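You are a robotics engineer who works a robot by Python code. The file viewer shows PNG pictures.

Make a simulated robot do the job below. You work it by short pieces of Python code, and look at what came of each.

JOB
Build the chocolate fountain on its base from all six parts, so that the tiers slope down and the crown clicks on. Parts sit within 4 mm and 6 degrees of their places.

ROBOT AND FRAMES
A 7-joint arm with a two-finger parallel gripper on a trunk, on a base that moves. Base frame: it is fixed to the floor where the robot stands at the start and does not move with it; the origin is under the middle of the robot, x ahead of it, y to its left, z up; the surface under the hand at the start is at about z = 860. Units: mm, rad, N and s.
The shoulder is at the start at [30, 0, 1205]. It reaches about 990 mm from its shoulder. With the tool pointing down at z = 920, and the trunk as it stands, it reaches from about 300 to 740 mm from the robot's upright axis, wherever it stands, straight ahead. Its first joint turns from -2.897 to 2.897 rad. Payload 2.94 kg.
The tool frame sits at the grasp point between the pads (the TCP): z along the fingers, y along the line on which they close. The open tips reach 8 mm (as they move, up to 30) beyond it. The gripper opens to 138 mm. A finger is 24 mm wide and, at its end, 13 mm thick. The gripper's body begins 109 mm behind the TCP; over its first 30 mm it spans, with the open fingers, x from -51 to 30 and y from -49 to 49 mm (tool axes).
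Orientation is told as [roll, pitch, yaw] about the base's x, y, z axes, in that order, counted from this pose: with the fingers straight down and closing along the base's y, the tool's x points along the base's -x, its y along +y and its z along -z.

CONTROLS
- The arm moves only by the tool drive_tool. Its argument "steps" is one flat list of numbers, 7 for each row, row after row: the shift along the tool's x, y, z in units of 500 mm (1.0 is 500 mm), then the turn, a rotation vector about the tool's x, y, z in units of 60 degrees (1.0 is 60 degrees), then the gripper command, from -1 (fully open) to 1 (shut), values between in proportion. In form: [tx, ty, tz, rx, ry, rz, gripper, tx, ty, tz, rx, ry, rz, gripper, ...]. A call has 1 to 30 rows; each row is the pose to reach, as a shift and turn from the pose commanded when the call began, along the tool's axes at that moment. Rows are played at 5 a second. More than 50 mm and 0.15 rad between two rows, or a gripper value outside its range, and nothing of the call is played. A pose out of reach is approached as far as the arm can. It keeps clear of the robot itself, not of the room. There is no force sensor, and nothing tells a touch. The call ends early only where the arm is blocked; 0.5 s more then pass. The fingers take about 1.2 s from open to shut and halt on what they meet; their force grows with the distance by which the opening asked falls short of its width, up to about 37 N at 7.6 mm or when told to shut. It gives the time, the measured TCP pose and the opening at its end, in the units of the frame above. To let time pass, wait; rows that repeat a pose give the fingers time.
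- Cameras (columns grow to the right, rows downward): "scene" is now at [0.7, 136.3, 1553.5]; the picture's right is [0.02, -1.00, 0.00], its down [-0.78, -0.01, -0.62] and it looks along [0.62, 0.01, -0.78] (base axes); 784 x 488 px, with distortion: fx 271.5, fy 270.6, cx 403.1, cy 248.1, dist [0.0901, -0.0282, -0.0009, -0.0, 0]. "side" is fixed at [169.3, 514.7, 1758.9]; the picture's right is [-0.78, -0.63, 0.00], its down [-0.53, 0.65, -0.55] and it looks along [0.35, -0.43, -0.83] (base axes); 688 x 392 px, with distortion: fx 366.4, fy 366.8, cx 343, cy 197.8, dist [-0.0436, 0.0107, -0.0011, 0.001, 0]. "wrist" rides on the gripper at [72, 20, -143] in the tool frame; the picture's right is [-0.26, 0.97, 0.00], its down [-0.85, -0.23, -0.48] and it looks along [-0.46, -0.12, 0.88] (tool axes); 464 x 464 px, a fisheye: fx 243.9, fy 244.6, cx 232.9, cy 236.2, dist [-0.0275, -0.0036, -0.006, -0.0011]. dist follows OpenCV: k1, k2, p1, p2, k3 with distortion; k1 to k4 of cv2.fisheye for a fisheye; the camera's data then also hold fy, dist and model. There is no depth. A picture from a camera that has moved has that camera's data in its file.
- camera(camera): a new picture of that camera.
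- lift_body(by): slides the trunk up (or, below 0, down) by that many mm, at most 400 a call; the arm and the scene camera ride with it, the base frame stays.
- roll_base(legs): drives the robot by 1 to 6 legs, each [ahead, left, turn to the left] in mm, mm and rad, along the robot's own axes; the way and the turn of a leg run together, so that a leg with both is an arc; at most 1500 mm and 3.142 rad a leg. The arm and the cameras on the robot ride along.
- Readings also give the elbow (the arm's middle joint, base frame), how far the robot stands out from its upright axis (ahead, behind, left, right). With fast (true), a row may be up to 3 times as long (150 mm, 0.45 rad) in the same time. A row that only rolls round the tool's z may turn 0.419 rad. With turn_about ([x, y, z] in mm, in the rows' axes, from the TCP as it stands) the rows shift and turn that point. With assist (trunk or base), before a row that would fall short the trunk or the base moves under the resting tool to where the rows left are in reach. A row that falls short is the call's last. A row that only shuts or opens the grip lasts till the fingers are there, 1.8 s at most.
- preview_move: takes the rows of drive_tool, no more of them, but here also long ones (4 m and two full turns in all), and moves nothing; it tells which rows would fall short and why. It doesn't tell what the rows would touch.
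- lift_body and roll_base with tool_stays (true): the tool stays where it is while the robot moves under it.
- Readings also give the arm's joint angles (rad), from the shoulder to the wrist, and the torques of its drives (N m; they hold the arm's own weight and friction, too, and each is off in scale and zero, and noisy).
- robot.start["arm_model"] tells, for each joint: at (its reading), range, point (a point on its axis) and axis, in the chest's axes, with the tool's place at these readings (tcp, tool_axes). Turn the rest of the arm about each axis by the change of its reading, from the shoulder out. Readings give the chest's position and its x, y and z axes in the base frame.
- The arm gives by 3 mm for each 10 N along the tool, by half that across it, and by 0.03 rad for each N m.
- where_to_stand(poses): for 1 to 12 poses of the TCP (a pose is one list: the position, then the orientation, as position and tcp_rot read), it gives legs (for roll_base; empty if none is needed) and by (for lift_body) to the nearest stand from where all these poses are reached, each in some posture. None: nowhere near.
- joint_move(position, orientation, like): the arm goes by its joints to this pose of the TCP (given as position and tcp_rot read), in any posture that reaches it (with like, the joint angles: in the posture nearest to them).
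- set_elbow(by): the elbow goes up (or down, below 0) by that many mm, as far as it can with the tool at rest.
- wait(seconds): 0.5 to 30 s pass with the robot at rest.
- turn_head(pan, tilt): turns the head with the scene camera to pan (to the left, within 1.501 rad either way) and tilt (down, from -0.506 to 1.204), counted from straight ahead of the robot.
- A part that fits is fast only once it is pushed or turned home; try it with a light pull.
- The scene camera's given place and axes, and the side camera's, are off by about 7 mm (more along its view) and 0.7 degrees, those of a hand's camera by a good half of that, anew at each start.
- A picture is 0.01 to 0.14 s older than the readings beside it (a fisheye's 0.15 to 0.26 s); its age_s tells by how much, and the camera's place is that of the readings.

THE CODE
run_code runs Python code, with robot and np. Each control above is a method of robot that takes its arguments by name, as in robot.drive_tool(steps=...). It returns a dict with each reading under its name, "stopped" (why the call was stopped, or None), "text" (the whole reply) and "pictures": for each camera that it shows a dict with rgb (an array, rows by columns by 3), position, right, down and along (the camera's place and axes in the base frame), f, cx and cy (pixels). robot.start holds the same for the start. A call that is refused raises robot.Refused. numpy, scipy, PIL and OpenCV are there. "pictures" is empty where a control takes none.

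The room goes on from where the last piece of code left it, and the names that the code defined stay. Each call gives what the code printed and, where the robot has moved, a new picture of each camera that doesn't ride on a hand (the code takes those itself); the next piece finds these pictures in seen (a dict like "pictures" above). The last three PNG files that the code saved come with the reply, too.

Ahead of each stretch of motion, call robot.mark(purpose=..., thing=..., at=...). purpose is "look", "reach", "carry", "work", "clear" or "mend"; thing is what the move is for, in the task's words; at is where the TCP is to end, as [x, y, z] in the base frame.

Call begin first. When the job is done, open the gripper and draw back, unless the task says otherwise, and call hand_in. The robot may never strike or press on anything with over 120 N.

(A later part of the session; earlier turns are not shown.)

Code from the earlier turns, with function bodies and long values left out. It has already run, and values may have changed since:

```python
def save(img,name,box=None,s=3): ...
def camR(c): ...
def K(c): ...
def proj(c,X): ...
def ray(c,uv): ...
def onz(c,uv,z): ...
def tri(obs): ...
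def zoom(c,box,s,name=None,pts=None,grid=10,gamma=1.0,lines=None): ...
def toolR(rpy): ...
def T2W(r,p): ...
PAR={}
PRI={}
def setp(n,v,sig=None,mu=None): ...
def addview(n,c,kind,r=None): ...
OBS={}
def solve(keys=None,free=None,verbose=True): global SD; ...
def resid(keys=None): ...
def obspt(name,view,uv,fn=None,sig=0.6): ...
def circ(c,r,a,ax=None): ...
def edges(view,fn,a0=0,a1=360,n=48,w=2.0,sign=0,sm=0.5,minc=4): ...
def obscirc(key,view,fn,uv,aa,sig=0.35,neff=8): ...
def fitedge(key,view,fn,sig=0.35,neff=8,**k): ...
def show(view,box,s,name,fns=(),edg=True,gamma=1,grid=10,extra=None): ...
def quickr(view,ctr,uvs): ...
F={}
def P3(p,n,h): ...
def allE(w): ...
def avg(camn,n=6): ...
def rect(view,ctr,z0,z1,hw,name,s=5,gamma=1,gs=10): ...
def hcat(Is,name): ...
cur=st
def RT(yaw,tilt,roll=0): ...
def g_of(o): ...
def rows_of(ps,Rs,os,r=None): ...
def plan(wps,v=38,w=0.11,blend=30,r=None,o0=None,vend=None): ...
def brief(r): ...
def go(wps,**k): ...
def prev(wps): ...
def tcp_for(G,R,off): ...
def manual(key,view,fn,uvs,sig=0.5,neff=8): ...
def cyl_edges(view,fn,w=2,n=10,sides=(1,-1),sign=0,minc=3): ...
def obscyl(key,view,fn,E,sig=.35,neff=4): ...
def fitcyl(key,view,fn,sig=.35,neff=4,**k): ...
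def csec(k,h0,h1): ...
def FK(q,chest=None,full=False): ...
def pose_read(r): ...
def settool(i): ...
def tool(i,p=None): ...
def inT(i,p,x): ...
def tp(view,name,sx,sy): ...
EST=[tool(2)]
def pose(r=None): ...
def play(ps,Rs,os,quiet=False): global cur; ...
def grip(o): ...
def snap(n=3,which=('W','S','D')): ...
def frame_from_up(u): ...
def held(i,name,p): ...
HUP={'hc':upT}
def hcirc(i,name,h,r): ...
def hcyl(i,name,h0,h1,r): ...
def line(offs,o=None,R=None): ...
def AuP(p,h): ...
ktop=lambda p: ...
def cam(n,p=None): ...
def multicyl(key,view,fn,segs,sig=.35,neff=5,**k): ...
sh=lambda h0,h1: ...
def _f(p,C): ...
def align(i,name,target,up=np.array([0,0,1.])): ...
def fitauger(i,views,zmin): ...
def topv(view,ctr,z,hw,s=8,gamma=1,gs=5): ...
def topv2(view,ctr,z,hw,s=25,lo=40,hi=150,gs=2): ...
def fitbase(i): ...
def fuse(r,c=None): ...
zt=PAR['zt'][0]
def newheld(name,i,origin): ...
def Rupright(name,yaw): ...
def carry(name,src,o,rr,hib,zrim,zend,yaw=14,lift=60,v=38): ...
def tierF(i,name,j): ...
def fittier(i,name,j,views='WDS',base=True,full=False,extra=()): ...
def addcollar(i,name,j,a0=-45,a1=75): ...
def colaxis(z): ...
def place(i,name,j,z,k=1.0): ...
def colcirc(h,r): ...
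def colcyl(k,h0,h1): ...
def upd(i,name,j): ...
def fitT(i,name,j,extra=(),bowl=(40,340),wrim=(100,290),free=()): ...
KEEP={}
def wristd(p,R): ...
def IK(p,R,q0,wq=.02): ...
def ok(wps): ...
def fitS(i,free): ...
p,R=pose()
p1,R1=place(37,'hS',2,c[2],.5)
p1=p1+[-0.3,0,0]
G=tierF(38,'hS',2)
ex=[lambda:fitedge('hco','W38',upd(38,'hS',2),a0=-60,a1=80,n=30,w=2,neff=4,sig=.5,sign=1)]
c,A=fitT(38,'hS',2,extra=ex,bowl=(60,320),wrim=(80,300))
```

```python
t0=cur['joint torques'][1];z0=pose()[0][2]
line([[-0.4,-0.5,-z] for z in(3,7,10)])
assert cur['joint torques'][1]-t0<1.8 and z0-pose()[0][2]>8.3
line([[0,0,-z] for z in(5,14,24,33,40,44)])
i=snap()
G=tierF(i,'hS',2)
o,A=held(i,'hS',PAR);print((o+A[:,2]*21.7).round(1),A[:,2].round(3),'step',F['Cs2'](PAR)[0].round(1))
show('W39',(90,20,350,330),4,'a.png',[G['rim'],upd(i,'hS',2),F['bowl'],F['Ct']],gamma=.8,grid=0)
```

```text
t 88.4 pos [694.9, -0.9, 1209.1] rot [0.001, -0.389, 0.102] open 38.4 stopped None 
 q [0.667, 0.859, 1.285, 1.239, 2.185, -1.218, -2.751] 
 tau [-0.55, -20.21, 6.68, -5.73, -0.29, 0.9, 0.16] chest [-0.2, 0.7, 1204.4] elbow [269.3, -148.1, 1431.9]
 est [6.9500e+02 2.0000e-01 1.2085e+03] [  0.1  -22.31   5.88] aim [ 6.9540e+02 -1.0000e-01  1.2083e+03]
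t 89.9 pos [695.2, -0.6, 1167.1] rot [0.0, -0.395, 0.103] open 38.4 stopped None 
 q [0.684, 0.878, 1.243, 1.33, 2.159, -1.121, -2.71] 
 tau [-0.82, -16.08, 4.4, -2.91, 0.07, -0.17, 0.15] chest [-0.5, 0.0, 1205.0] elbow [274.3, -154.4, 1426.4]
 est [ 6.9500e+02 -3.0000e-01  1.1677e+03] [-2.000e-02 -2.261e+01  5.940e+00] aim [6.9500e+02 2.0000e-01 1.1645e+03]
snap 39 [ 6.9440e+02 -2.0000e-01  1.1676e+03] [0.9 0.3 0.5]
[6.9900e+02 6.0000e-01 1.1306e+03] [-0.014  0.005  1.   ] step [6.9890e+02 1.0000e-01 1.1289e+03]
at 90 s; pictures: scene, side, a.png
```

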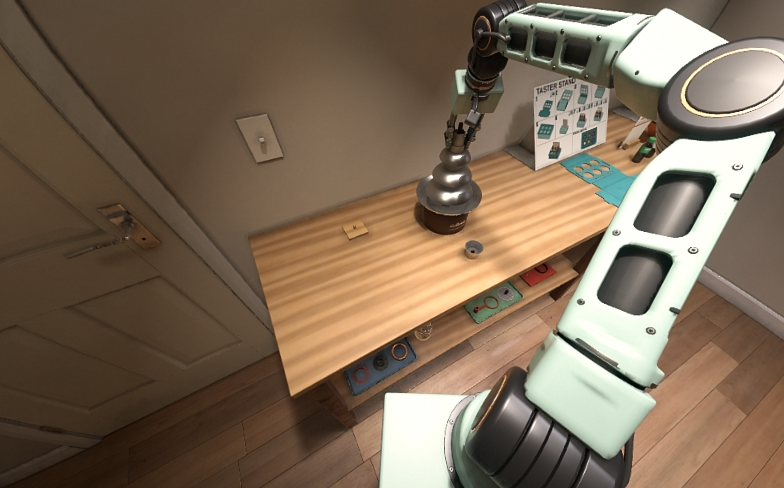

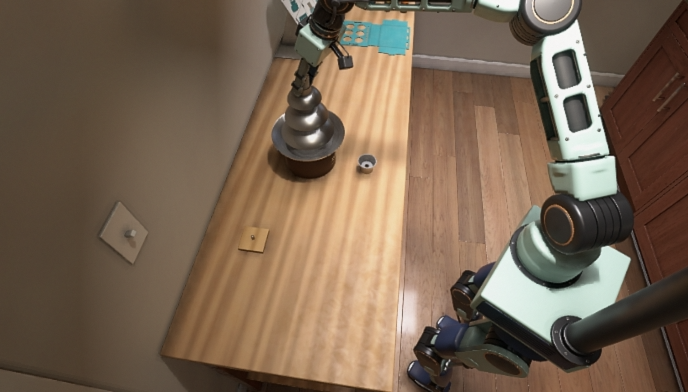

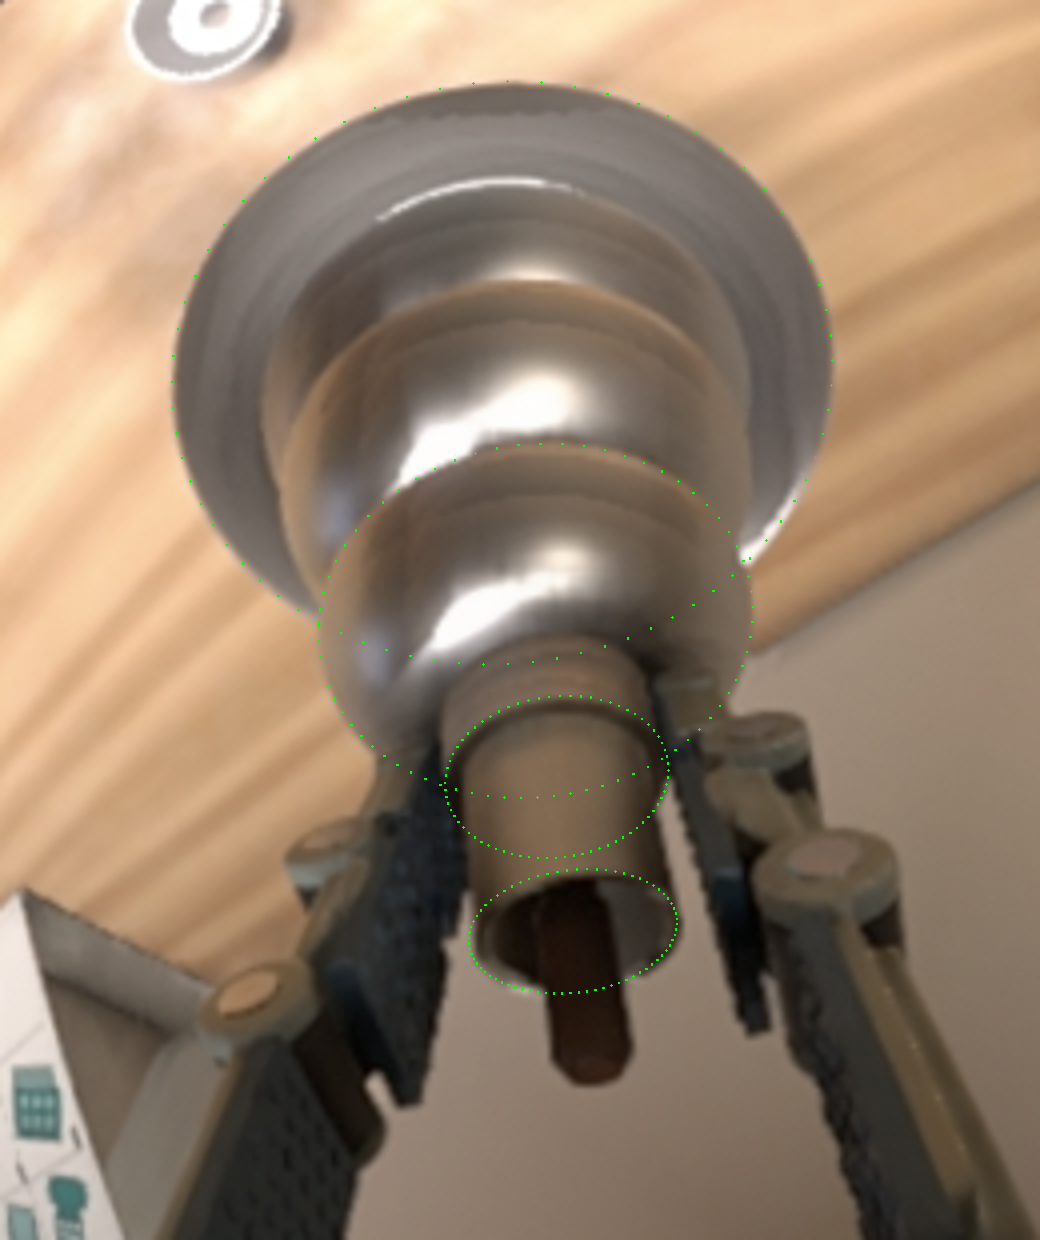

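```python
setp('csk',[19.5],2);setp('cfl',[18.5,18.5],4);setp('chole',[6.5],2)
F['cbot']=lambda p:(P3(p,'Cr',0),p['csk'][0]);F['cfl']=lambda p:(P3(p,'Cr',p['cfl'][1]),p['cfl'][0]);F['chole']=lambda p:(P3(p,'Cr',p['cfl'][1]),p['chole'][0])
OBS['hch']=lambda p,C:(p['hch']-p['cfl'][1]+0.7)/0.7
for it in range(3):
    fitedge('crim','W0',F['crim'],a0=-110,a1=110,w=1.5,sig=.6,neff=4,sign=-1)
    fitedge('crim','W25',F['crim'],a0=-90,a1=30,w=2,sig=.5,neff=4,sign=1,n=24)
    fitedge('crim','S0',F['crim'],a0=-120,a1=70,w=1.5,sig=.5,neff=4,sign=1)
    manual('crimn','W25',F['crim'],[(2,181.7),(8,183),(14,186.8),(19,192),(22.3,198)],.7,3)
    fitedge('cbot','W25',F['cbot'],a0=50,a1=140,w=2,sig=.6,neff=2,sign=1,n=16)
    fitedge('cfl','W0',F['cfl'],a0=-70,a1=70,w=1.5,sig=.6,neff=3,sign=-1,n=16);fitedge('cfl','W25',F['cfl'],a0=-110,a1=-60,w=2,sig=.6,neff=2,sign=-1,n=10)
    fitedge('chole','W0',F['chole'],w=1.2,sig=.5,neff=3,sign=1,n=16)
    solve([k for k in OBS if k[:4] in('crim','cbot','cfl@','chol','crow','hch')],verbose=False,free=['Cr','crim','csk','cfl','chole','hch'])
for k in('Cr','crim','csk','cfl','chole'):print(k,PAR[k].round(1),SD[k].round(1))
resid([k for k in OBS if k[:4] in('crim','cbot','cfl@','chol','crow')])
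CF=[F[k] for k in('crim','cbot','cfl','chole')]
show('W25',(0,155,50,220),12,'a.png',CF,gamma=.8);show('W0',(175,200,220,245),14,'b.png',CF);show('D39',(350,145,385,180),18,'c.png',CF)
p,R=pose();hd=R[:,2].copy();hd[2]=0;hd/=np.linalg.norm(hd);back=p-hd*62+[0,0,30]
RC=RT(4,20);GC=np.r_[PAR['Cr'],zt+PAR['crim'][1]];pC=tcp_for(GC,RC,[0,0,13]);preC=pC-RC[:,2]*65
wpsC=[(np.array([545,-55,1095.]),RT(4,21),84),(preC,RC,88)]
print(ok([(back,R,62)]+wpsC+[(pC,RC,76),(pC+[0,0,200],RC,0),(tcp_for([699,0,1265],RC,[0,0,13]),RC,0),(tcp_for([699,0,1195],RC,[0,0,13]),RC,0)]))
```

```text
no edge cfl W25
Cr [540.6 -77.6] [0.6 0.6]
crim [28.1 38.8] [0.4 0.6]
csk [20.9] [1.]
cfl [16.8 15.9] [0.9 1.2]
chole [6.] [0.6]
crownhole@S0 [0.2, 0.2]
crownhole@D0 [-0.3, 0.9]
crownhole@W0 [0.7, -0.0]
crim@W0 ('rms', 0.28, 10)
crim@W25 ('rms', 0.18, 20)
crim@S0 ('rms', 0.13, 48)
crimn@W25 ('rms', 0.2, 5)
cbot@W25 ('rms', 0.51, 7)
cfl@W0 ('rms', 0.21, 16)
chole@W0 ('rms', 0.22, 16)
cfl@W25 ('rms', 0.41, 10)
True
at 90 s; pictures: scene, side, a.png, b.png, c.png
```

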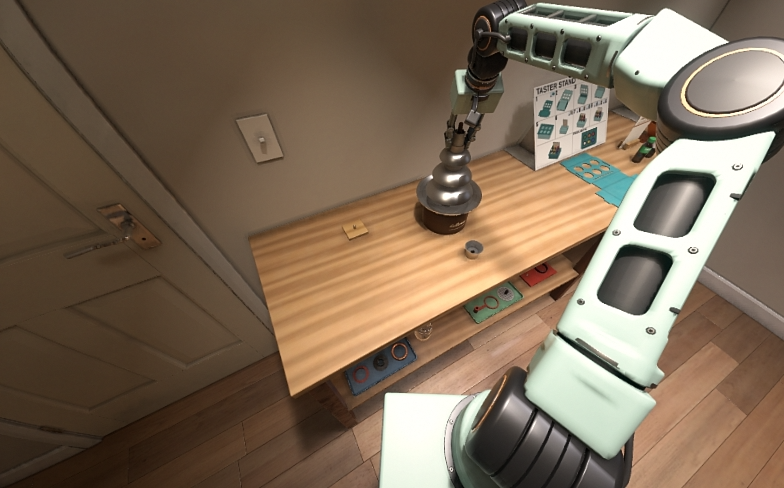

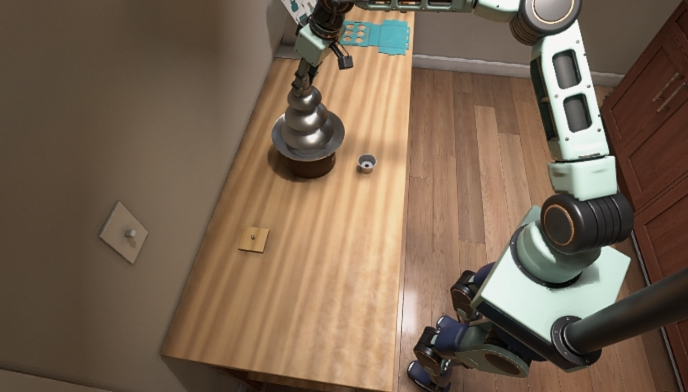

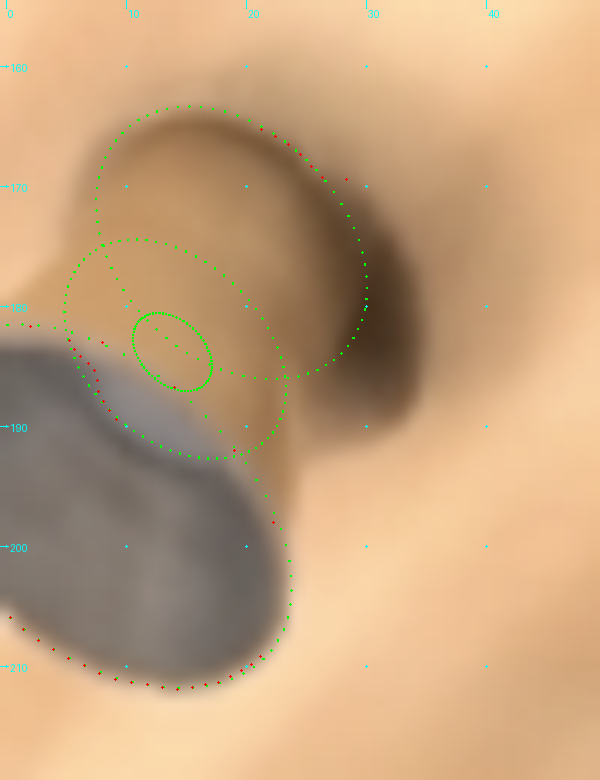

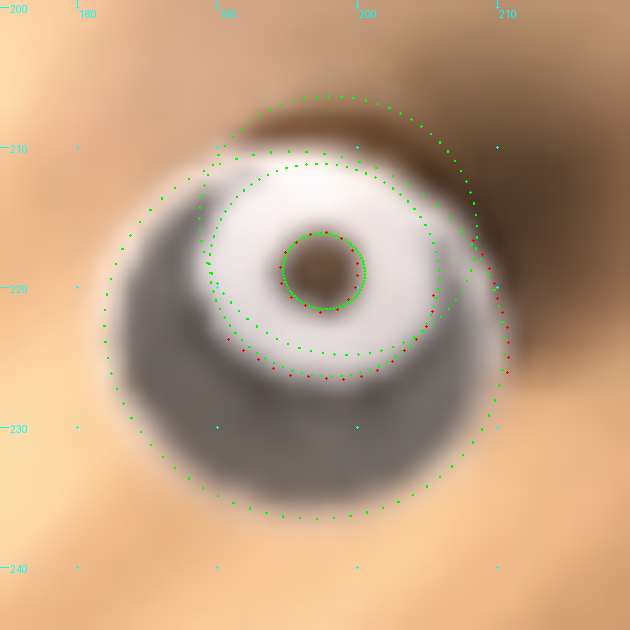

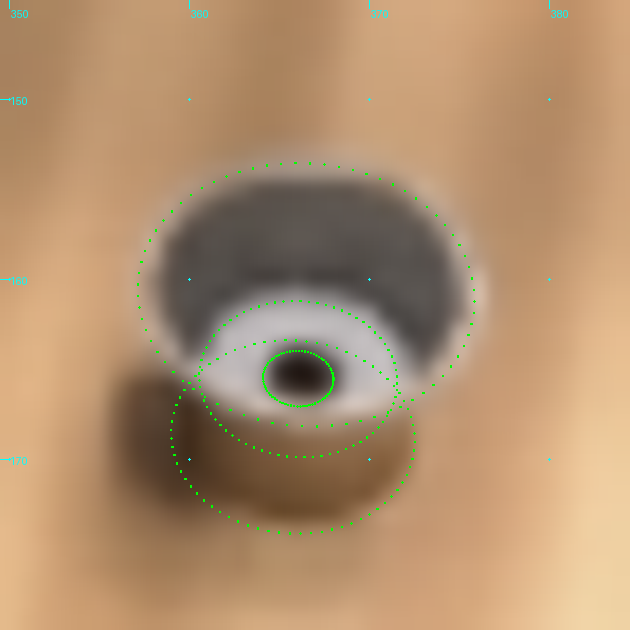

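```python
robot.mark(purpose='clear',thing='small tier',at=[float(x) for x in back])
ps,Rs,os=plan([(back,R,62)],v=30,o0=62)
play([p+[0,0,2.5],p+[0,0,3.2]]+list(ps+[0,0,3.2]),[R,R]+Rs,[52,62]+list(os))
ps,Rs,os=plan(wpsC,v=38,blend=45)
assert ok(list(zip(ps,Rs,os)))
robot.mark(purpose='reach',thing='crown',at=[float(x) for x in pC])
play(ps,Rs,os)
i=snap()
show('W40',(0,0,464,464),2,'a.png',CF,grid=0)
show('W40',(185,155,275,235),11,'b.png',CF,gamma=.8)
```

```text
t 91.9 pos [633.3, -6.6, 1197.1] rot [0.002, -0.389, 0.103] open 61.4 stopped None 
 q [0.881, 0.749, 1.368, 1.539, 2.238, -1.105, -2.677] 
 tau [-1.13, -15.68, 6.2, -6.32, -0.21, 0.67, 0.09] chest [0.2, -1.1, 1205.5] elbow [214.1, -169.7, 1463.9]
 est [ 633.2   -7.  1197.5] [  0.17 -22.21   5.87] aim [ 632.8   -6.7 1200.8]
t 94.5 pos [514.3, -79.0, 972.3] rot [-0.005, -0.35, 0.068] open 86.6 stopped None 
 q [1.061, 0.766, 1.044, 2.143, 1.824, -0.545, -2.323] 
 tau [-1.13, -14.4, 5.2, -4.41, -0.31, 0.52, 0.17] chest [0.3, -1.2, 1205.5] elbow [183.1, -213.2, 1451.3]
 est [514.2 -79.5 972.5] [ -0.27 -20.07   3.9 ] aim [514.  -79.4 971.9]
snap 40 [513.9 -79.  972.1] [0.5 0.8 0.6]
at 95 s; pictures: scene, side, a.png, b.png
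```

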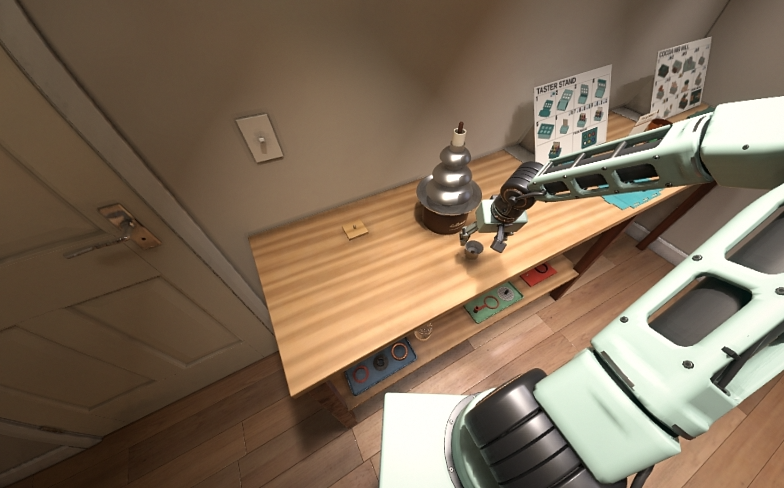

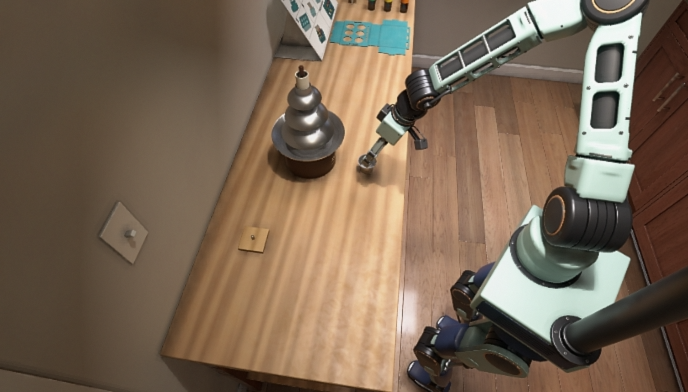

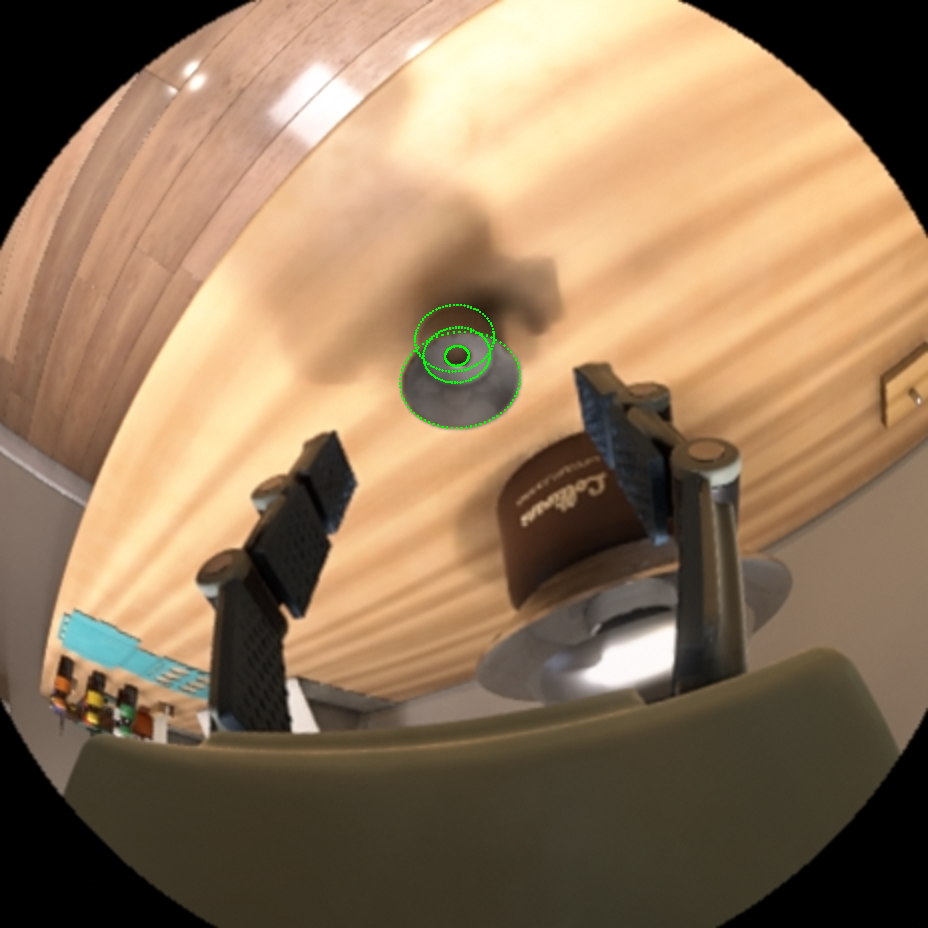

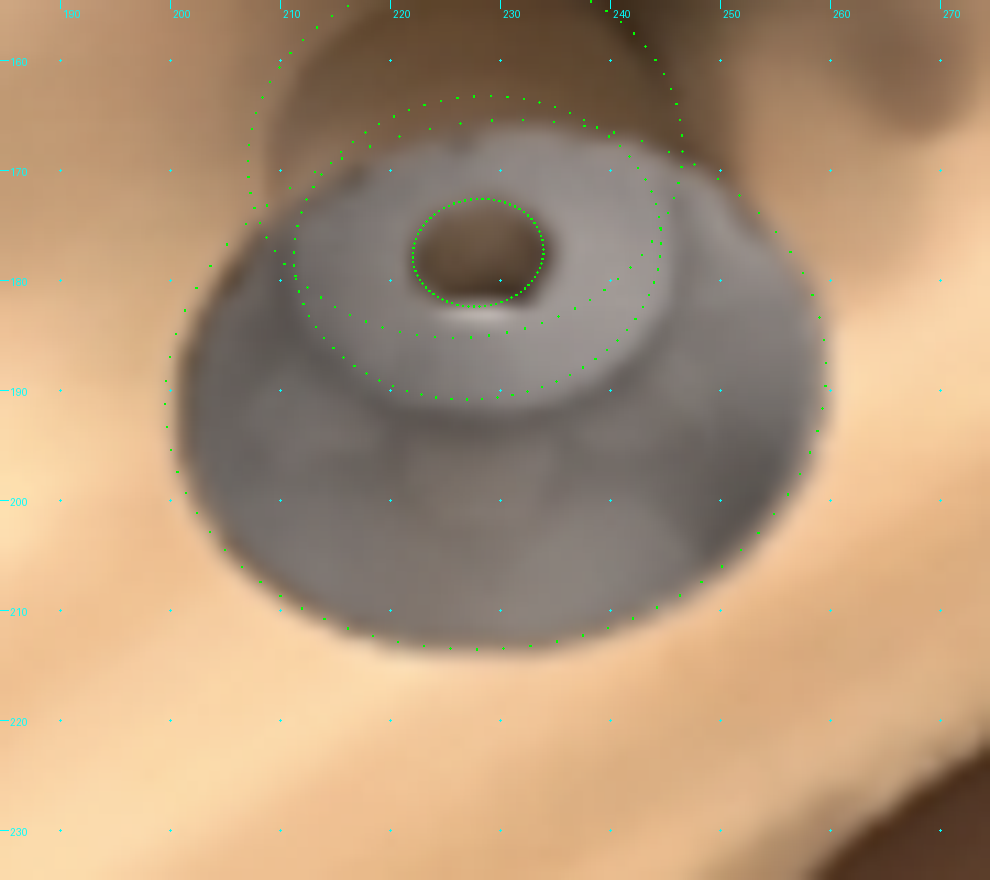

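```python
for k in('cbot@W25','cfl@W25'): OBS.pop(k)
CK=lambda:[k for k in OBS if k[:4] in('crim','cbot','cfl@','chol','crow','hch')]
def fitC(i,free,side=(-100,110)):
    v='W%d'%i
    for it in range(2):
        fitedge('crim',v,F['crim'],a0=side[0],a1=side[1],w=2,sig=.4,neff=6,sign=1)
        fitedge('crimn',v,F['crim'],a0=150,a1=215,w=2,sig=.6,neff=2,sign=-1,n=16)
        fitedge('cfl',v,F['cfl'],a0=-50,a1=90,w=2.5,sig=.6,neff=3,sign=-1,n=24)
        fitedge('chole',v,F['chole'],a0=70,a1=300,w=1.5,sig=.4,neff=4,sign=1,n=24)
        solve(CK(),verbose=False,free=free)
    resid([k for k in OBS if k.endswith(v)])
CP=['Cr','crim','cfl','chole','hch']
fitC(40,CP+['t40'])
for k in CP+['t40']:print(k,PAR[k].round(2),SD[k].round(1))
EST[0]=tool(40);GC=np.r_[PAR['Cr'],zt+PAR['crim'][1]-0.5];pC=tcp_for(GC,RC,[0,0,13])
ps,Rs,os=plan([(pC,RC,76)],v=20);assert ok(list(zip(ps,Rs,os)))
play(ps,Rs,os)
i=snap()
show('W41',(160,140,310,280),7,'b.png',CF,gamma=.8)
```

```text
crim@W40 ('rms', 0.16, 48)
crimn@W40 ('rms', 0.5, 10)
cfl@W40 ('rms', 0.15, 24)
chole@W40 ('rms', 0.18, 24)
Cr [540.33 -77.35] [0.6 0.4]
crim [27.89 39.3 ] [0.2 0.6]
cfl [17.22 16.74] [0.5 1. ]
chole [6.38] [0.2]
hch [16.18] [1.2]
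t40 [-0.    0.   -0.   -0.47 -0.09 -0.35] [0.  0.  0.  0.4 0.4 0.5]
t 96.4 pos [538.0, -77.4, 910.0] rot [0.005, -0.346, 0.066] open 75.9 stopped None 
 q [0.918, 0.902, 0.883, 2.058, 1.635, -0.499, -2.189] 
 tau [-0.85, -17.71, 5.63, -3.03, -0.28, 0.48, 0.15] chest [0.3, -1.1, 1205.5] elbow [230.8, -217.3, 1409.6]
 est [537.5 -78.  910.5] [  0.24 -19.85   3.85] aim [535.9 -77.7 910.8]
snap 41 [537.  -77.5 910.2] [0.8 0.8 0.6]
at 96 s; pictures: scene, side, b.png
```

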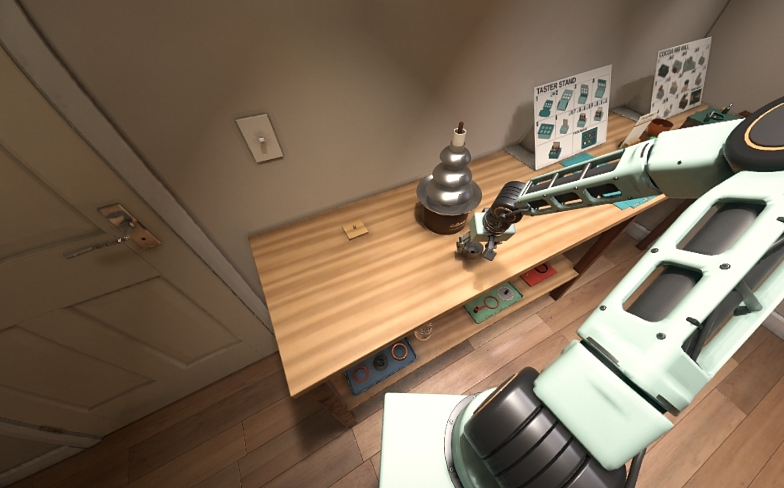

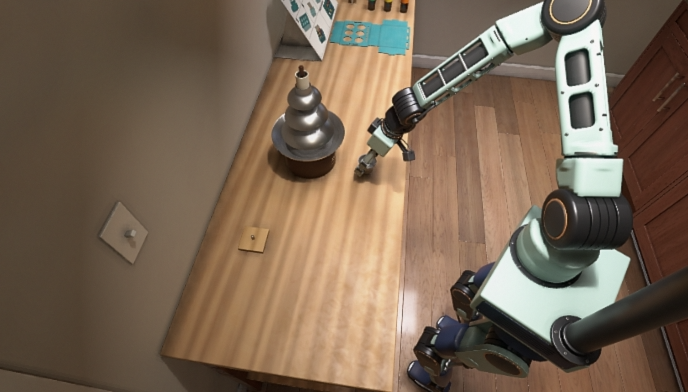

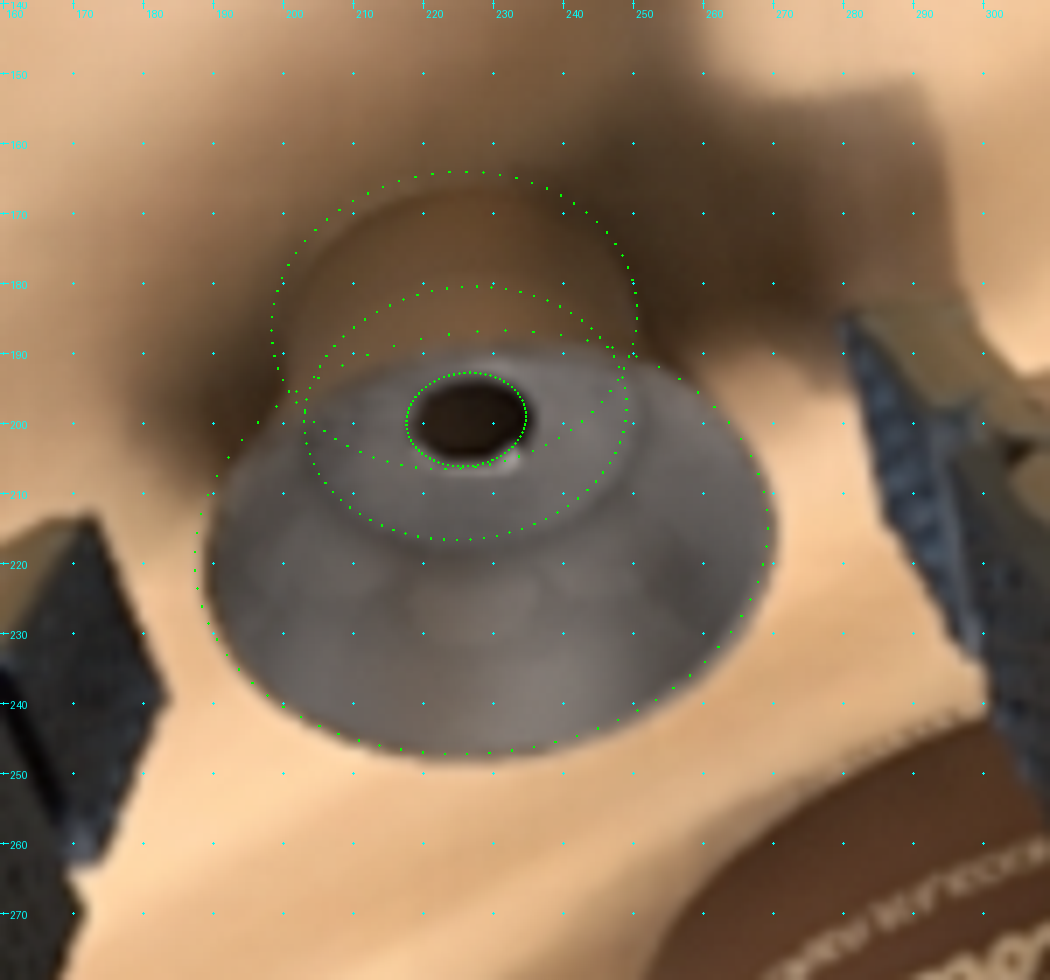

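```python
fitC(41,CP+['t40','t41'])
for k in CP+['t41']:print(k,PAR[k].round(2))
GC=np.r_[PAR['Cr'],zt+PAR['crim'][1]-0.5]
p,R=tool(41);EST[0]=(p,R);d=GC-inT(41,PAR,[0,0,13]);print(d.round(1))
d=np.clip(d,-2,2)*.7
play([p+d]*3,[R]*3,[67,60,0])
i=snap()
show('W42',(160,140,310,280),7,'b.png',CF,gamma=.8)
```

```text
crim@W41 ('rms', 0.2, 48)
crimn@W41 [0.3, 0.6, -2.2, -0.9]
cfl@W41 ('rms', 0.11, 21)
chole@W41 ('rms', 0.27, 24)
Cr [540.06 -77.1 ]
crim [27.97 39.71]
cfl [17.31 17.11]
chole [6.33]
hch [16.57]
t41 [-0.    0.   -0.   -0.25 -0.41 -0.67]
[-1.1  0.5  1.7]
t 98.0 pos [535.0, -77.8, 912.9] rot [0.007, -0.347, 0.066] open 53.9 stopped None 
 q [0.922, 0.897, 0.885, 2.061, 1.641, -0.497, -2.192] 
 tau [-0.96, -16.99, 5.72, -3.45, -0.33, 0.51, 0.17] chest [0.3, -1.1, 1205.5] elbow [228.4, -216.6, 1411.6]
 est [535.6 -78.5 912.8] [  0.34 -19.89   3.78] aim [536.  -77.6 910.7]
snap 42 [535.7 -77.8 912.1] [0.5 1.1 1. ]
at 98 s; pictures: scene, side, b.png
```

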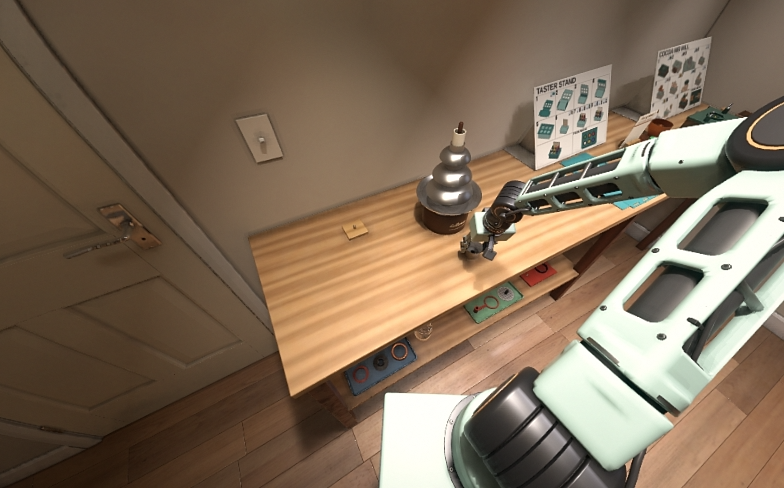

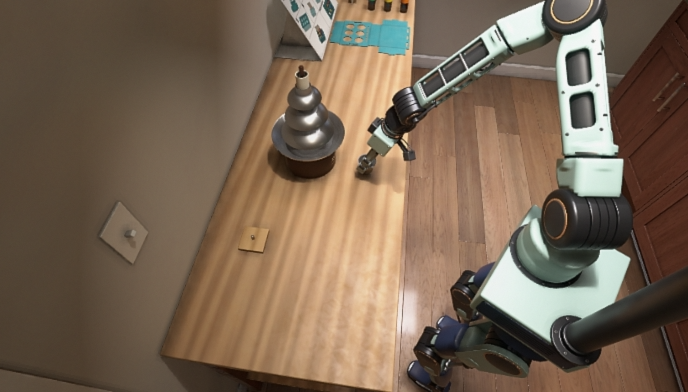

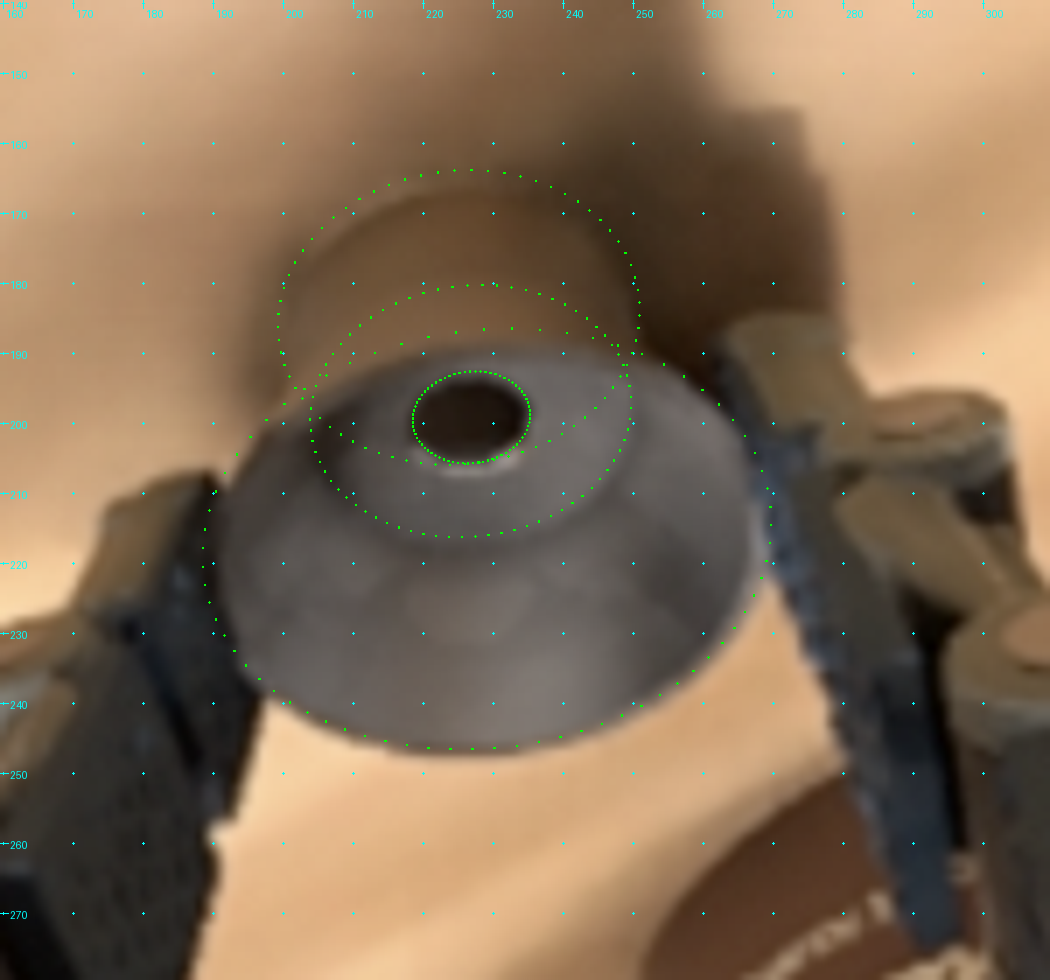

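```python
OBS.pop('crimn@W41');OBS.pop('crimn@W40')
for it in range(2):
    fitedge('crim','W42',F['crim'],a0=-45,a1=75,w=2,sig=.4,neff=5,sign=1);fitedge('chole','W42',F['chole'],a0=70,a1=300,w=1.5,sig=.4,neff=4,sign=1,n=24)
    solve([k for k in OBS if k.endswith('W42')],verbose=False,free=['t42'])
EST[0]=tool(42)
oC=newheld('hC',42,np.r_[PAR['Cr'],zt]);HUP['hC'][1]=0;HUP['hC']/=np.linalg.norm(HUP['hC']);print(oC,HUP['hC'])
PRI['hC']=(np.r_[oC,0,0],np.array([1.5,.8,1.5,.03,.02]))
wps=carry('hC',PAR['Cr'],oC,15,0,1228,1202,yaw=4,lift=160)
ps,Rs,os=plan(wps,v=36,blend=24);print(len(ps))
for q,Rq in zip(ps,Rs):
    oo=q+Rq@oC;print(round(np.linalg.norm(oo[:2]-PAR['B'])),round(oo[2]),end=' | ')
assert ok(list(zip(ps,Rs,os))+[(ps[-1]-[0,0,55],Rs[-1],0)])
robot.mark(purpose='carry',thing='crown',at=[float(x) for x in tcp_for([*PAR['Ct'][:2],1170],Rupright('hC',4),oC)])
play(ps,Rs,os)
i=snap(5)
def crownF(i):
    return dict(rim=hcirc(i,'hC',lambda p:p['crim'][1],lambda p:p['crim'][0]),bot=hcirc(i,'hC',lambda p:0,lambda p:p['csk'][0]),fl=hcirc(i,'hC',lambda p:p['cfl'][1],lambda p:p['cfl'][0]),hole=hcirc(i,'hC',lambda p:p['cfl'][1],lambda p:p['chole'][0]))
G=crownF(i)
show('W43',(160,110,310,270),7,'a.png',list(G.values())+[F['Ct']],gamma=.8)
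hcat([rect(v+str(i),PAR['Ct'],1140,1260,45,None,7,0.8) for v in 'SD'],'b.png')
```

```text
[13.02102766 -0.07535174 50.26013839] [-0.33944014  0.         -0.94062766]
16
176 874 | 176 901 | 176 936 | 176 970 | 176 1005 | 167 1037 | 152 1068 | 136 1098 | 120 1129 | 104 1160 | 89 1191 | 72 1219 | 43 1228 | 10 1226 | 0 1212 | 0 1202 | t 101.7 pos [693.6, -0.1, 1254.0] rot [-0.003, -0.349, 0.072] open 53.3 stopped None 
 q [0.576, 0.833, 1.258, 1.056, 2.231, -1.377, -2.794] 
 tau [-1.09, -20.48, 5.72, -5.71, -0.21, 0.69, 0.11] chest [0.2, -1.0, 1205.2] elbow [280.2, -121.8, 1440.0]
 est [ 6.9410e+02 -7.0000e-01  1.2542e+03] [ -0.18 -19.98   4.06] aim [ 6.9420e+02 -2.0000e-01  1.2537e+03]
snap 43 [ 6.943e+02 -2.000e-01  1.254e+03] [0.5 0.9 0.3]
at 102 s; pictures: scene, side, a.png, b.png
```

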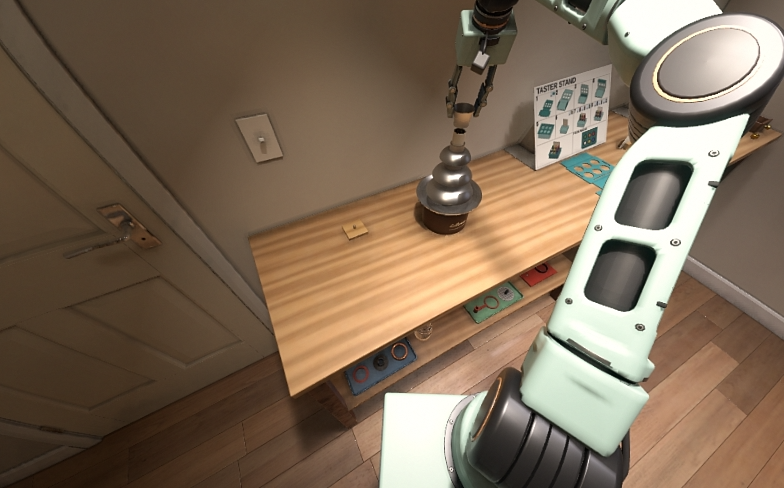

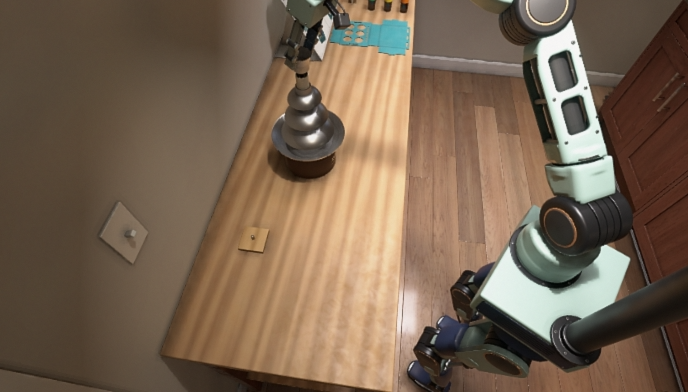

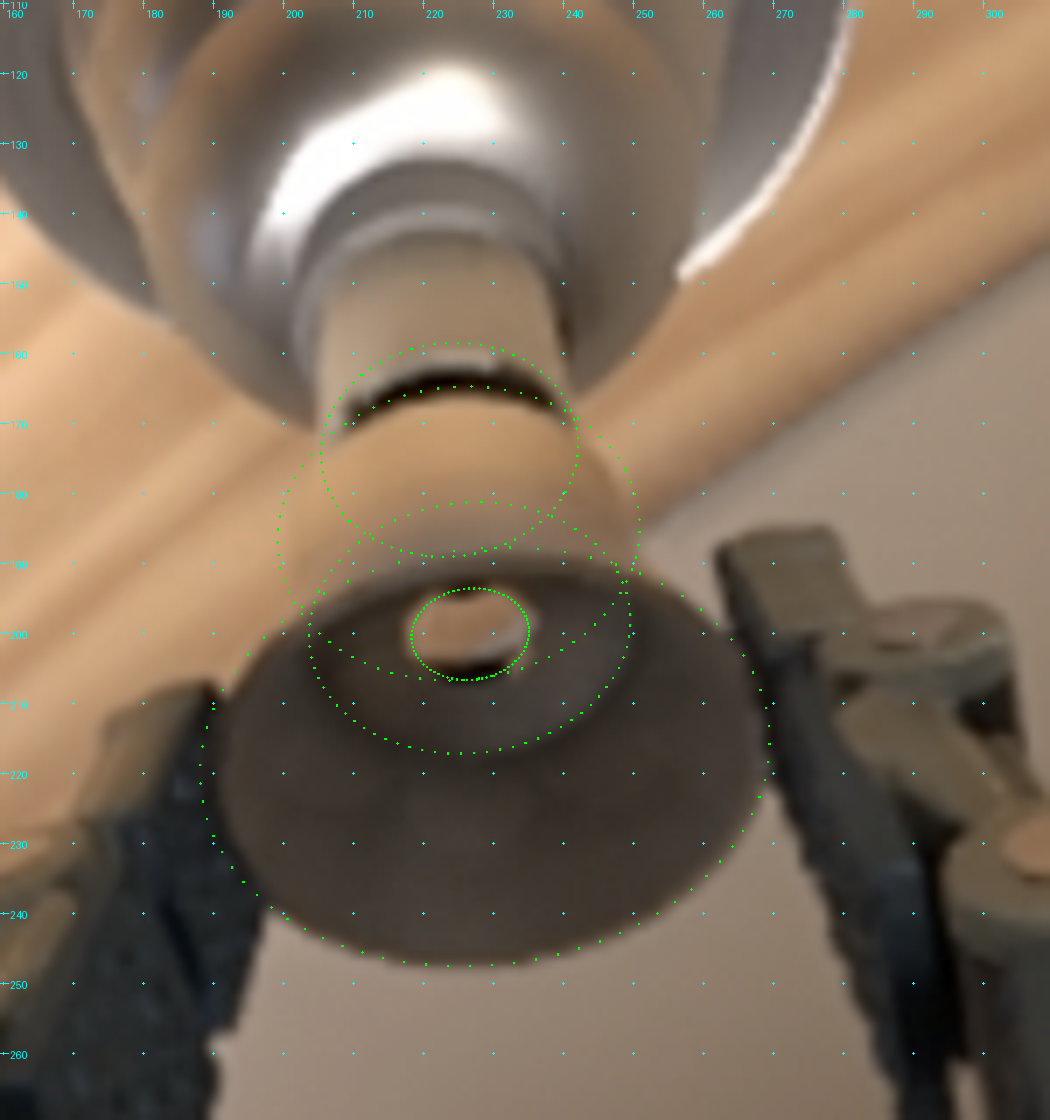

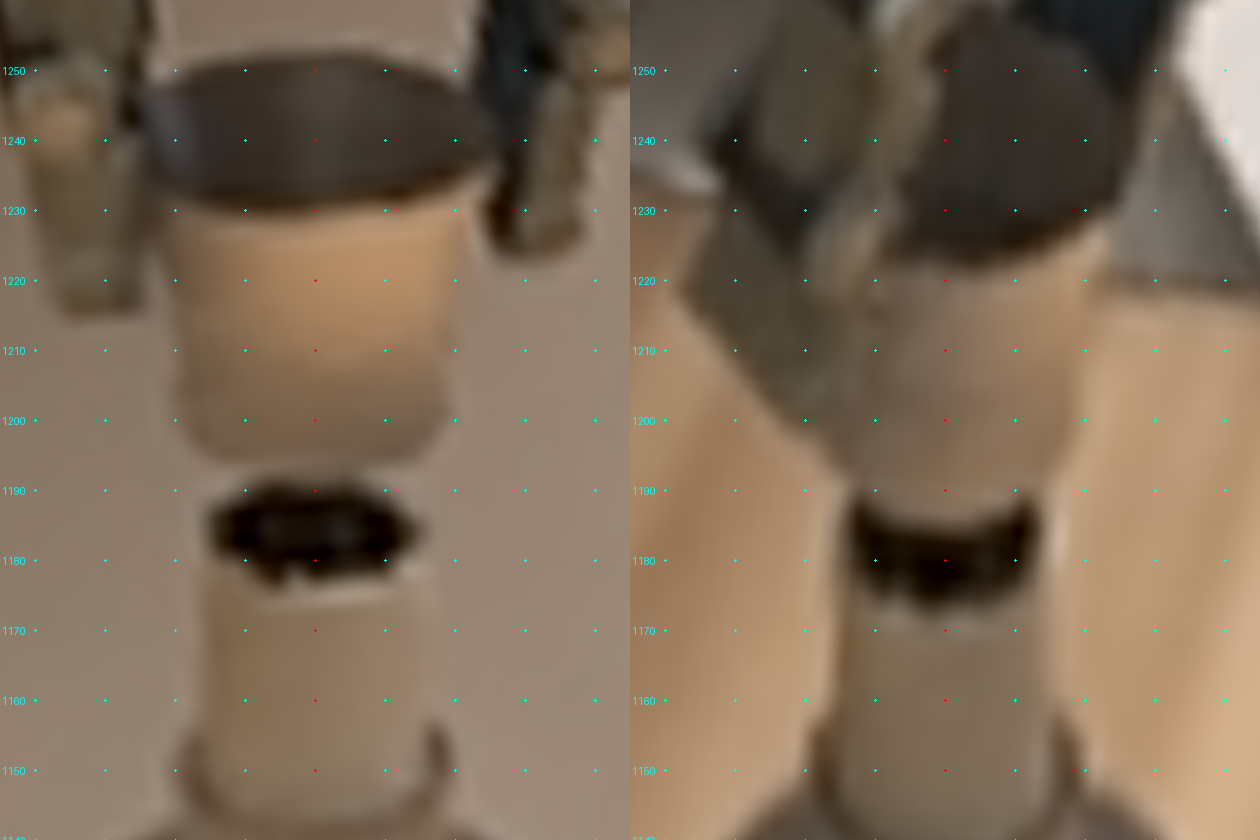

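```python
setp('csk',[19.3],1)
def fitCrown(i,extra=()):
    G=crownF(i);v='W%d'%i
    for it in range(2):
        fitedge('hrim',v,G['rim'],a0=-50,a1=60,w=2,sig=.4,neff=5,sign=1)
        fitedge('bowl',v,F['bowl'],a0=70,a1=300,w=2,neff=8,sig=.45)
        for f in extra:f()
        solve([k for k in OBS if '@' in k and k.split('@')[-1][1:]==str(i)],verbose=False,free=['t%d'%i,'hC','csk'])
    resid([k for k in OBS if '@' in k and k.split('@')[-1][1:]==str(i)])
    o,A=held(i,'hC',PAR);print('bottom',o.round(1),'off',(o-PAR['Ct']).round(1),'axis',A[:,2].round(3),PAR['hC'].round(3),PAR['t%d'%i].round(3),PAR['csk']);return o,A
G=crownF(43)
ex=[lambda:fitedge('hbot','W43',G['bot'],a0=145,a1=220,n=20,w=2,sign=-1,neff=4,sig=.4),
 lambda:fitedge('hbot','D43',G['bot'],a0=100,a1=170,n=12,w=1.2,sign=-1,neff=2,sig=.4),
 lambda:fitedge('hrimn','S43',G['rim'],a0=120,a1=220,n=16,w=1.2,sign=1,neff=2,sig=.6),
 lambda:fitedge('hrim','S43',G['rim'],a0=-55,a1=35,n=16,w=1.2,sign=1,neff=3,sig=.4),
 lambda:fitcyl('hsk','S43',hcyl(43,'hC',3,11,lambda p:p['csk'][0]),w=1.2,n=5,neff=2,minc=1.5),
 lambda:fitcyl('Cc','W43',colcyl(3,210,230),w=2,n=6,neff=3),
 lambda:fitedge('Cti','W43',F['Cti'],a0=145,a1=215,n=12,w=1.5,sign=1,neff=2,sig=.6)]
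o,A=fitCrown(43,ex)
show('W43',(160,110,310,270),7,'a.png',list(G.values())+[F['Ct']],gamma=.8)
```

```text
hrim@W43 ('rms', 0.14, 48)
bowl@W43 ('rms', 0.41, 48)
hbot@W43 ('rms', 0.27, 19)
hbot@D43 ('rms', 0.35, 12)
hrimn@S43 ('rms', 0.11, 16)
hrim@S43 ('rms', 0.22, 16)
hsk@S43 ('rms', 0.26, 10)
Cc@W43 ('rms', 0.89, 11)
Cti@W43 ('rms', 0.11, 12)
bottom [6.9930e+02 4.0000e-01 1.2015e+03] off [ 0.3  0.4 17.7] axis [0.005 0.005 1.   ] [ 1.2456e+01 -9.7000e-02  5.1016e+01  6.0000e-03  3.0000e-03] [-0.     0.001  0.    -0.6    0.43  -0.3  ] [20.01734302]
at 102 s; pictures: a.png
```

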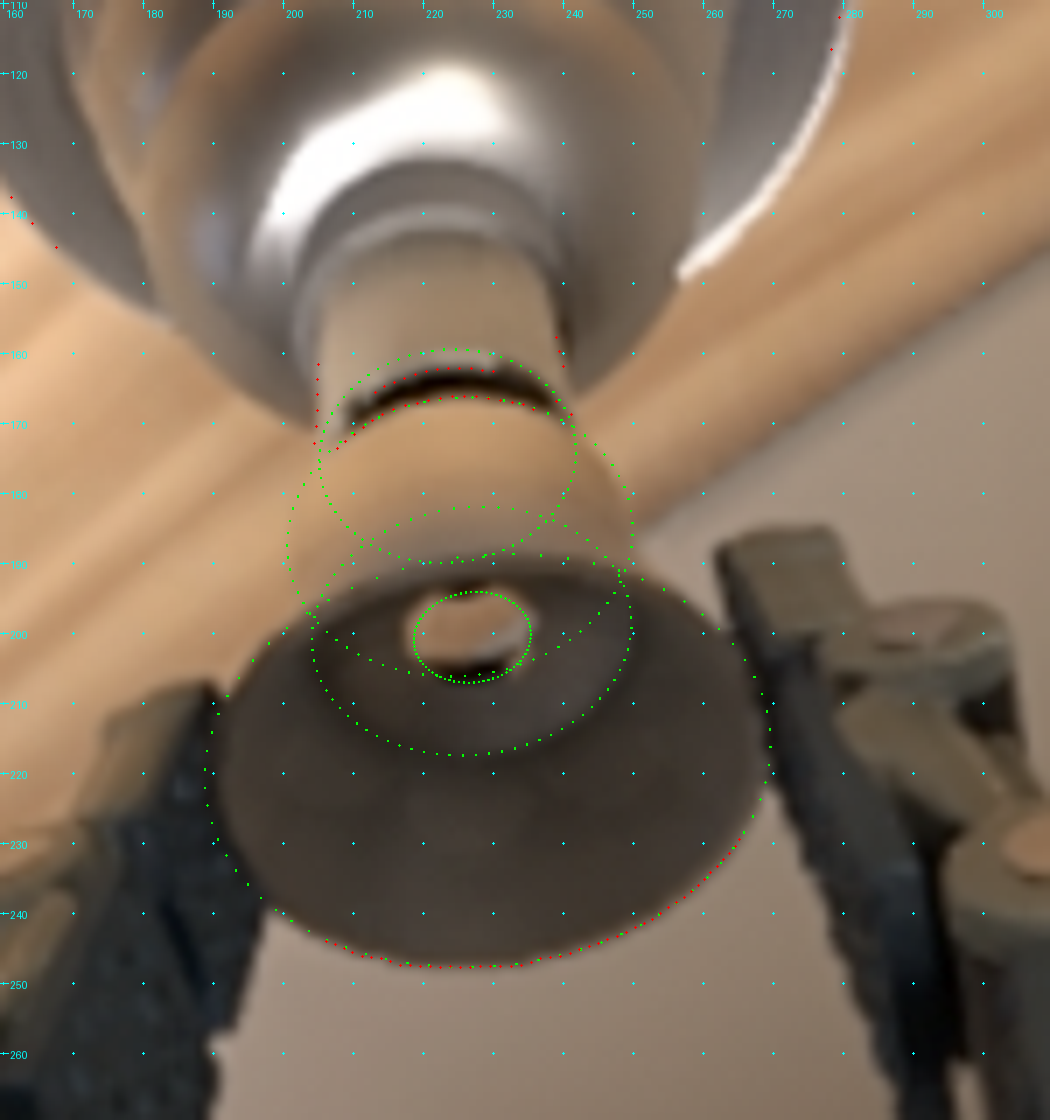

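```python
EST[0]=tool(43)
line([[-1.3,-0.7,-z] for z in(2.5,6,9.5,12,14)])
i=snap(5)
G=crownF(i)
ex=[lambda:fitcyl('Cc','W44',colcyl(3,210,222),w=1.5,n=6,neff=2,sig=.6),
 lambda:fitedge('hrim','S44',G['rim'],a0=-55,a1=35,n=16,w=1.2,sign=1,neff=3,sig=.4),
 lambda:fitedge('hbot','W44',G['bot'],a0=145,a1=220,n=20,w=2,neff=3,sig=.5)]
PRI['hC']=(PAR['hC'].copy(),np.array([.5,.3,.5,.01,.01]));PRI['csk']=(PAR['csk'].copy(),np.array([.2]))
o,A=fitCrown(i,ex)
show('W44',(160,110,310,270),7,'a.png',[G['rim'],G['hole']],gamma=.7)
hcat([rect(v+str(i),PAR['Ct'],1140,1260,45,None,7,0.8) for v in 'SD'],'b.png')
```

```text
t 102.9 pos [692.5, -0.1, 1240.0] rot [-0.001, -0.349, 0.071] open 53.3 stopped None 
 q [0.597, 0.836, 1.258, 1.105, 2.227, -1.342, -2.775] 
 tau [-0.82, -20.41, 5.86, -5.49, -0.28, 0.82, 0.14] chest [0.4, -1.1, 1205.2] elbow [275.5, -127.2, 1438.4]
 est [ 6.9300e+02 -8.0000e-01  1.2406e+03] [ -0.1  -20.     4.01] aim [ 6.9240e+02 -4.0000e-01  1.2397e+03]
snap 44 [6.9280e+02 2.0000e-01 1.2403e+03] [0.5 1.5 0.6]
hrim@W44 ('rms', 0.1, 48)
bowl@W44 ('rms', 0.42, 48)
Cc@W44 ('rms', 0.36, 12)
hrim@S44 ('rms', 0.18, 16)
hbot@W44 ('rms', 0.3, 19)
bottom [6.9820e+02 4.0000e-01 1.1881e+03] off [-0.8  0.4  4.3] axis [0.007 0.003 1.   ] [ 1.2347e+01 -1.9800e-01  5.1124e+01  9.0000e-03  1.0000e-03] [ 0.     0.001  0.    -0.397  0.067  0.111] [19.97984494]
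at 103 s; pictures: scene, side, a.png, b.png
```

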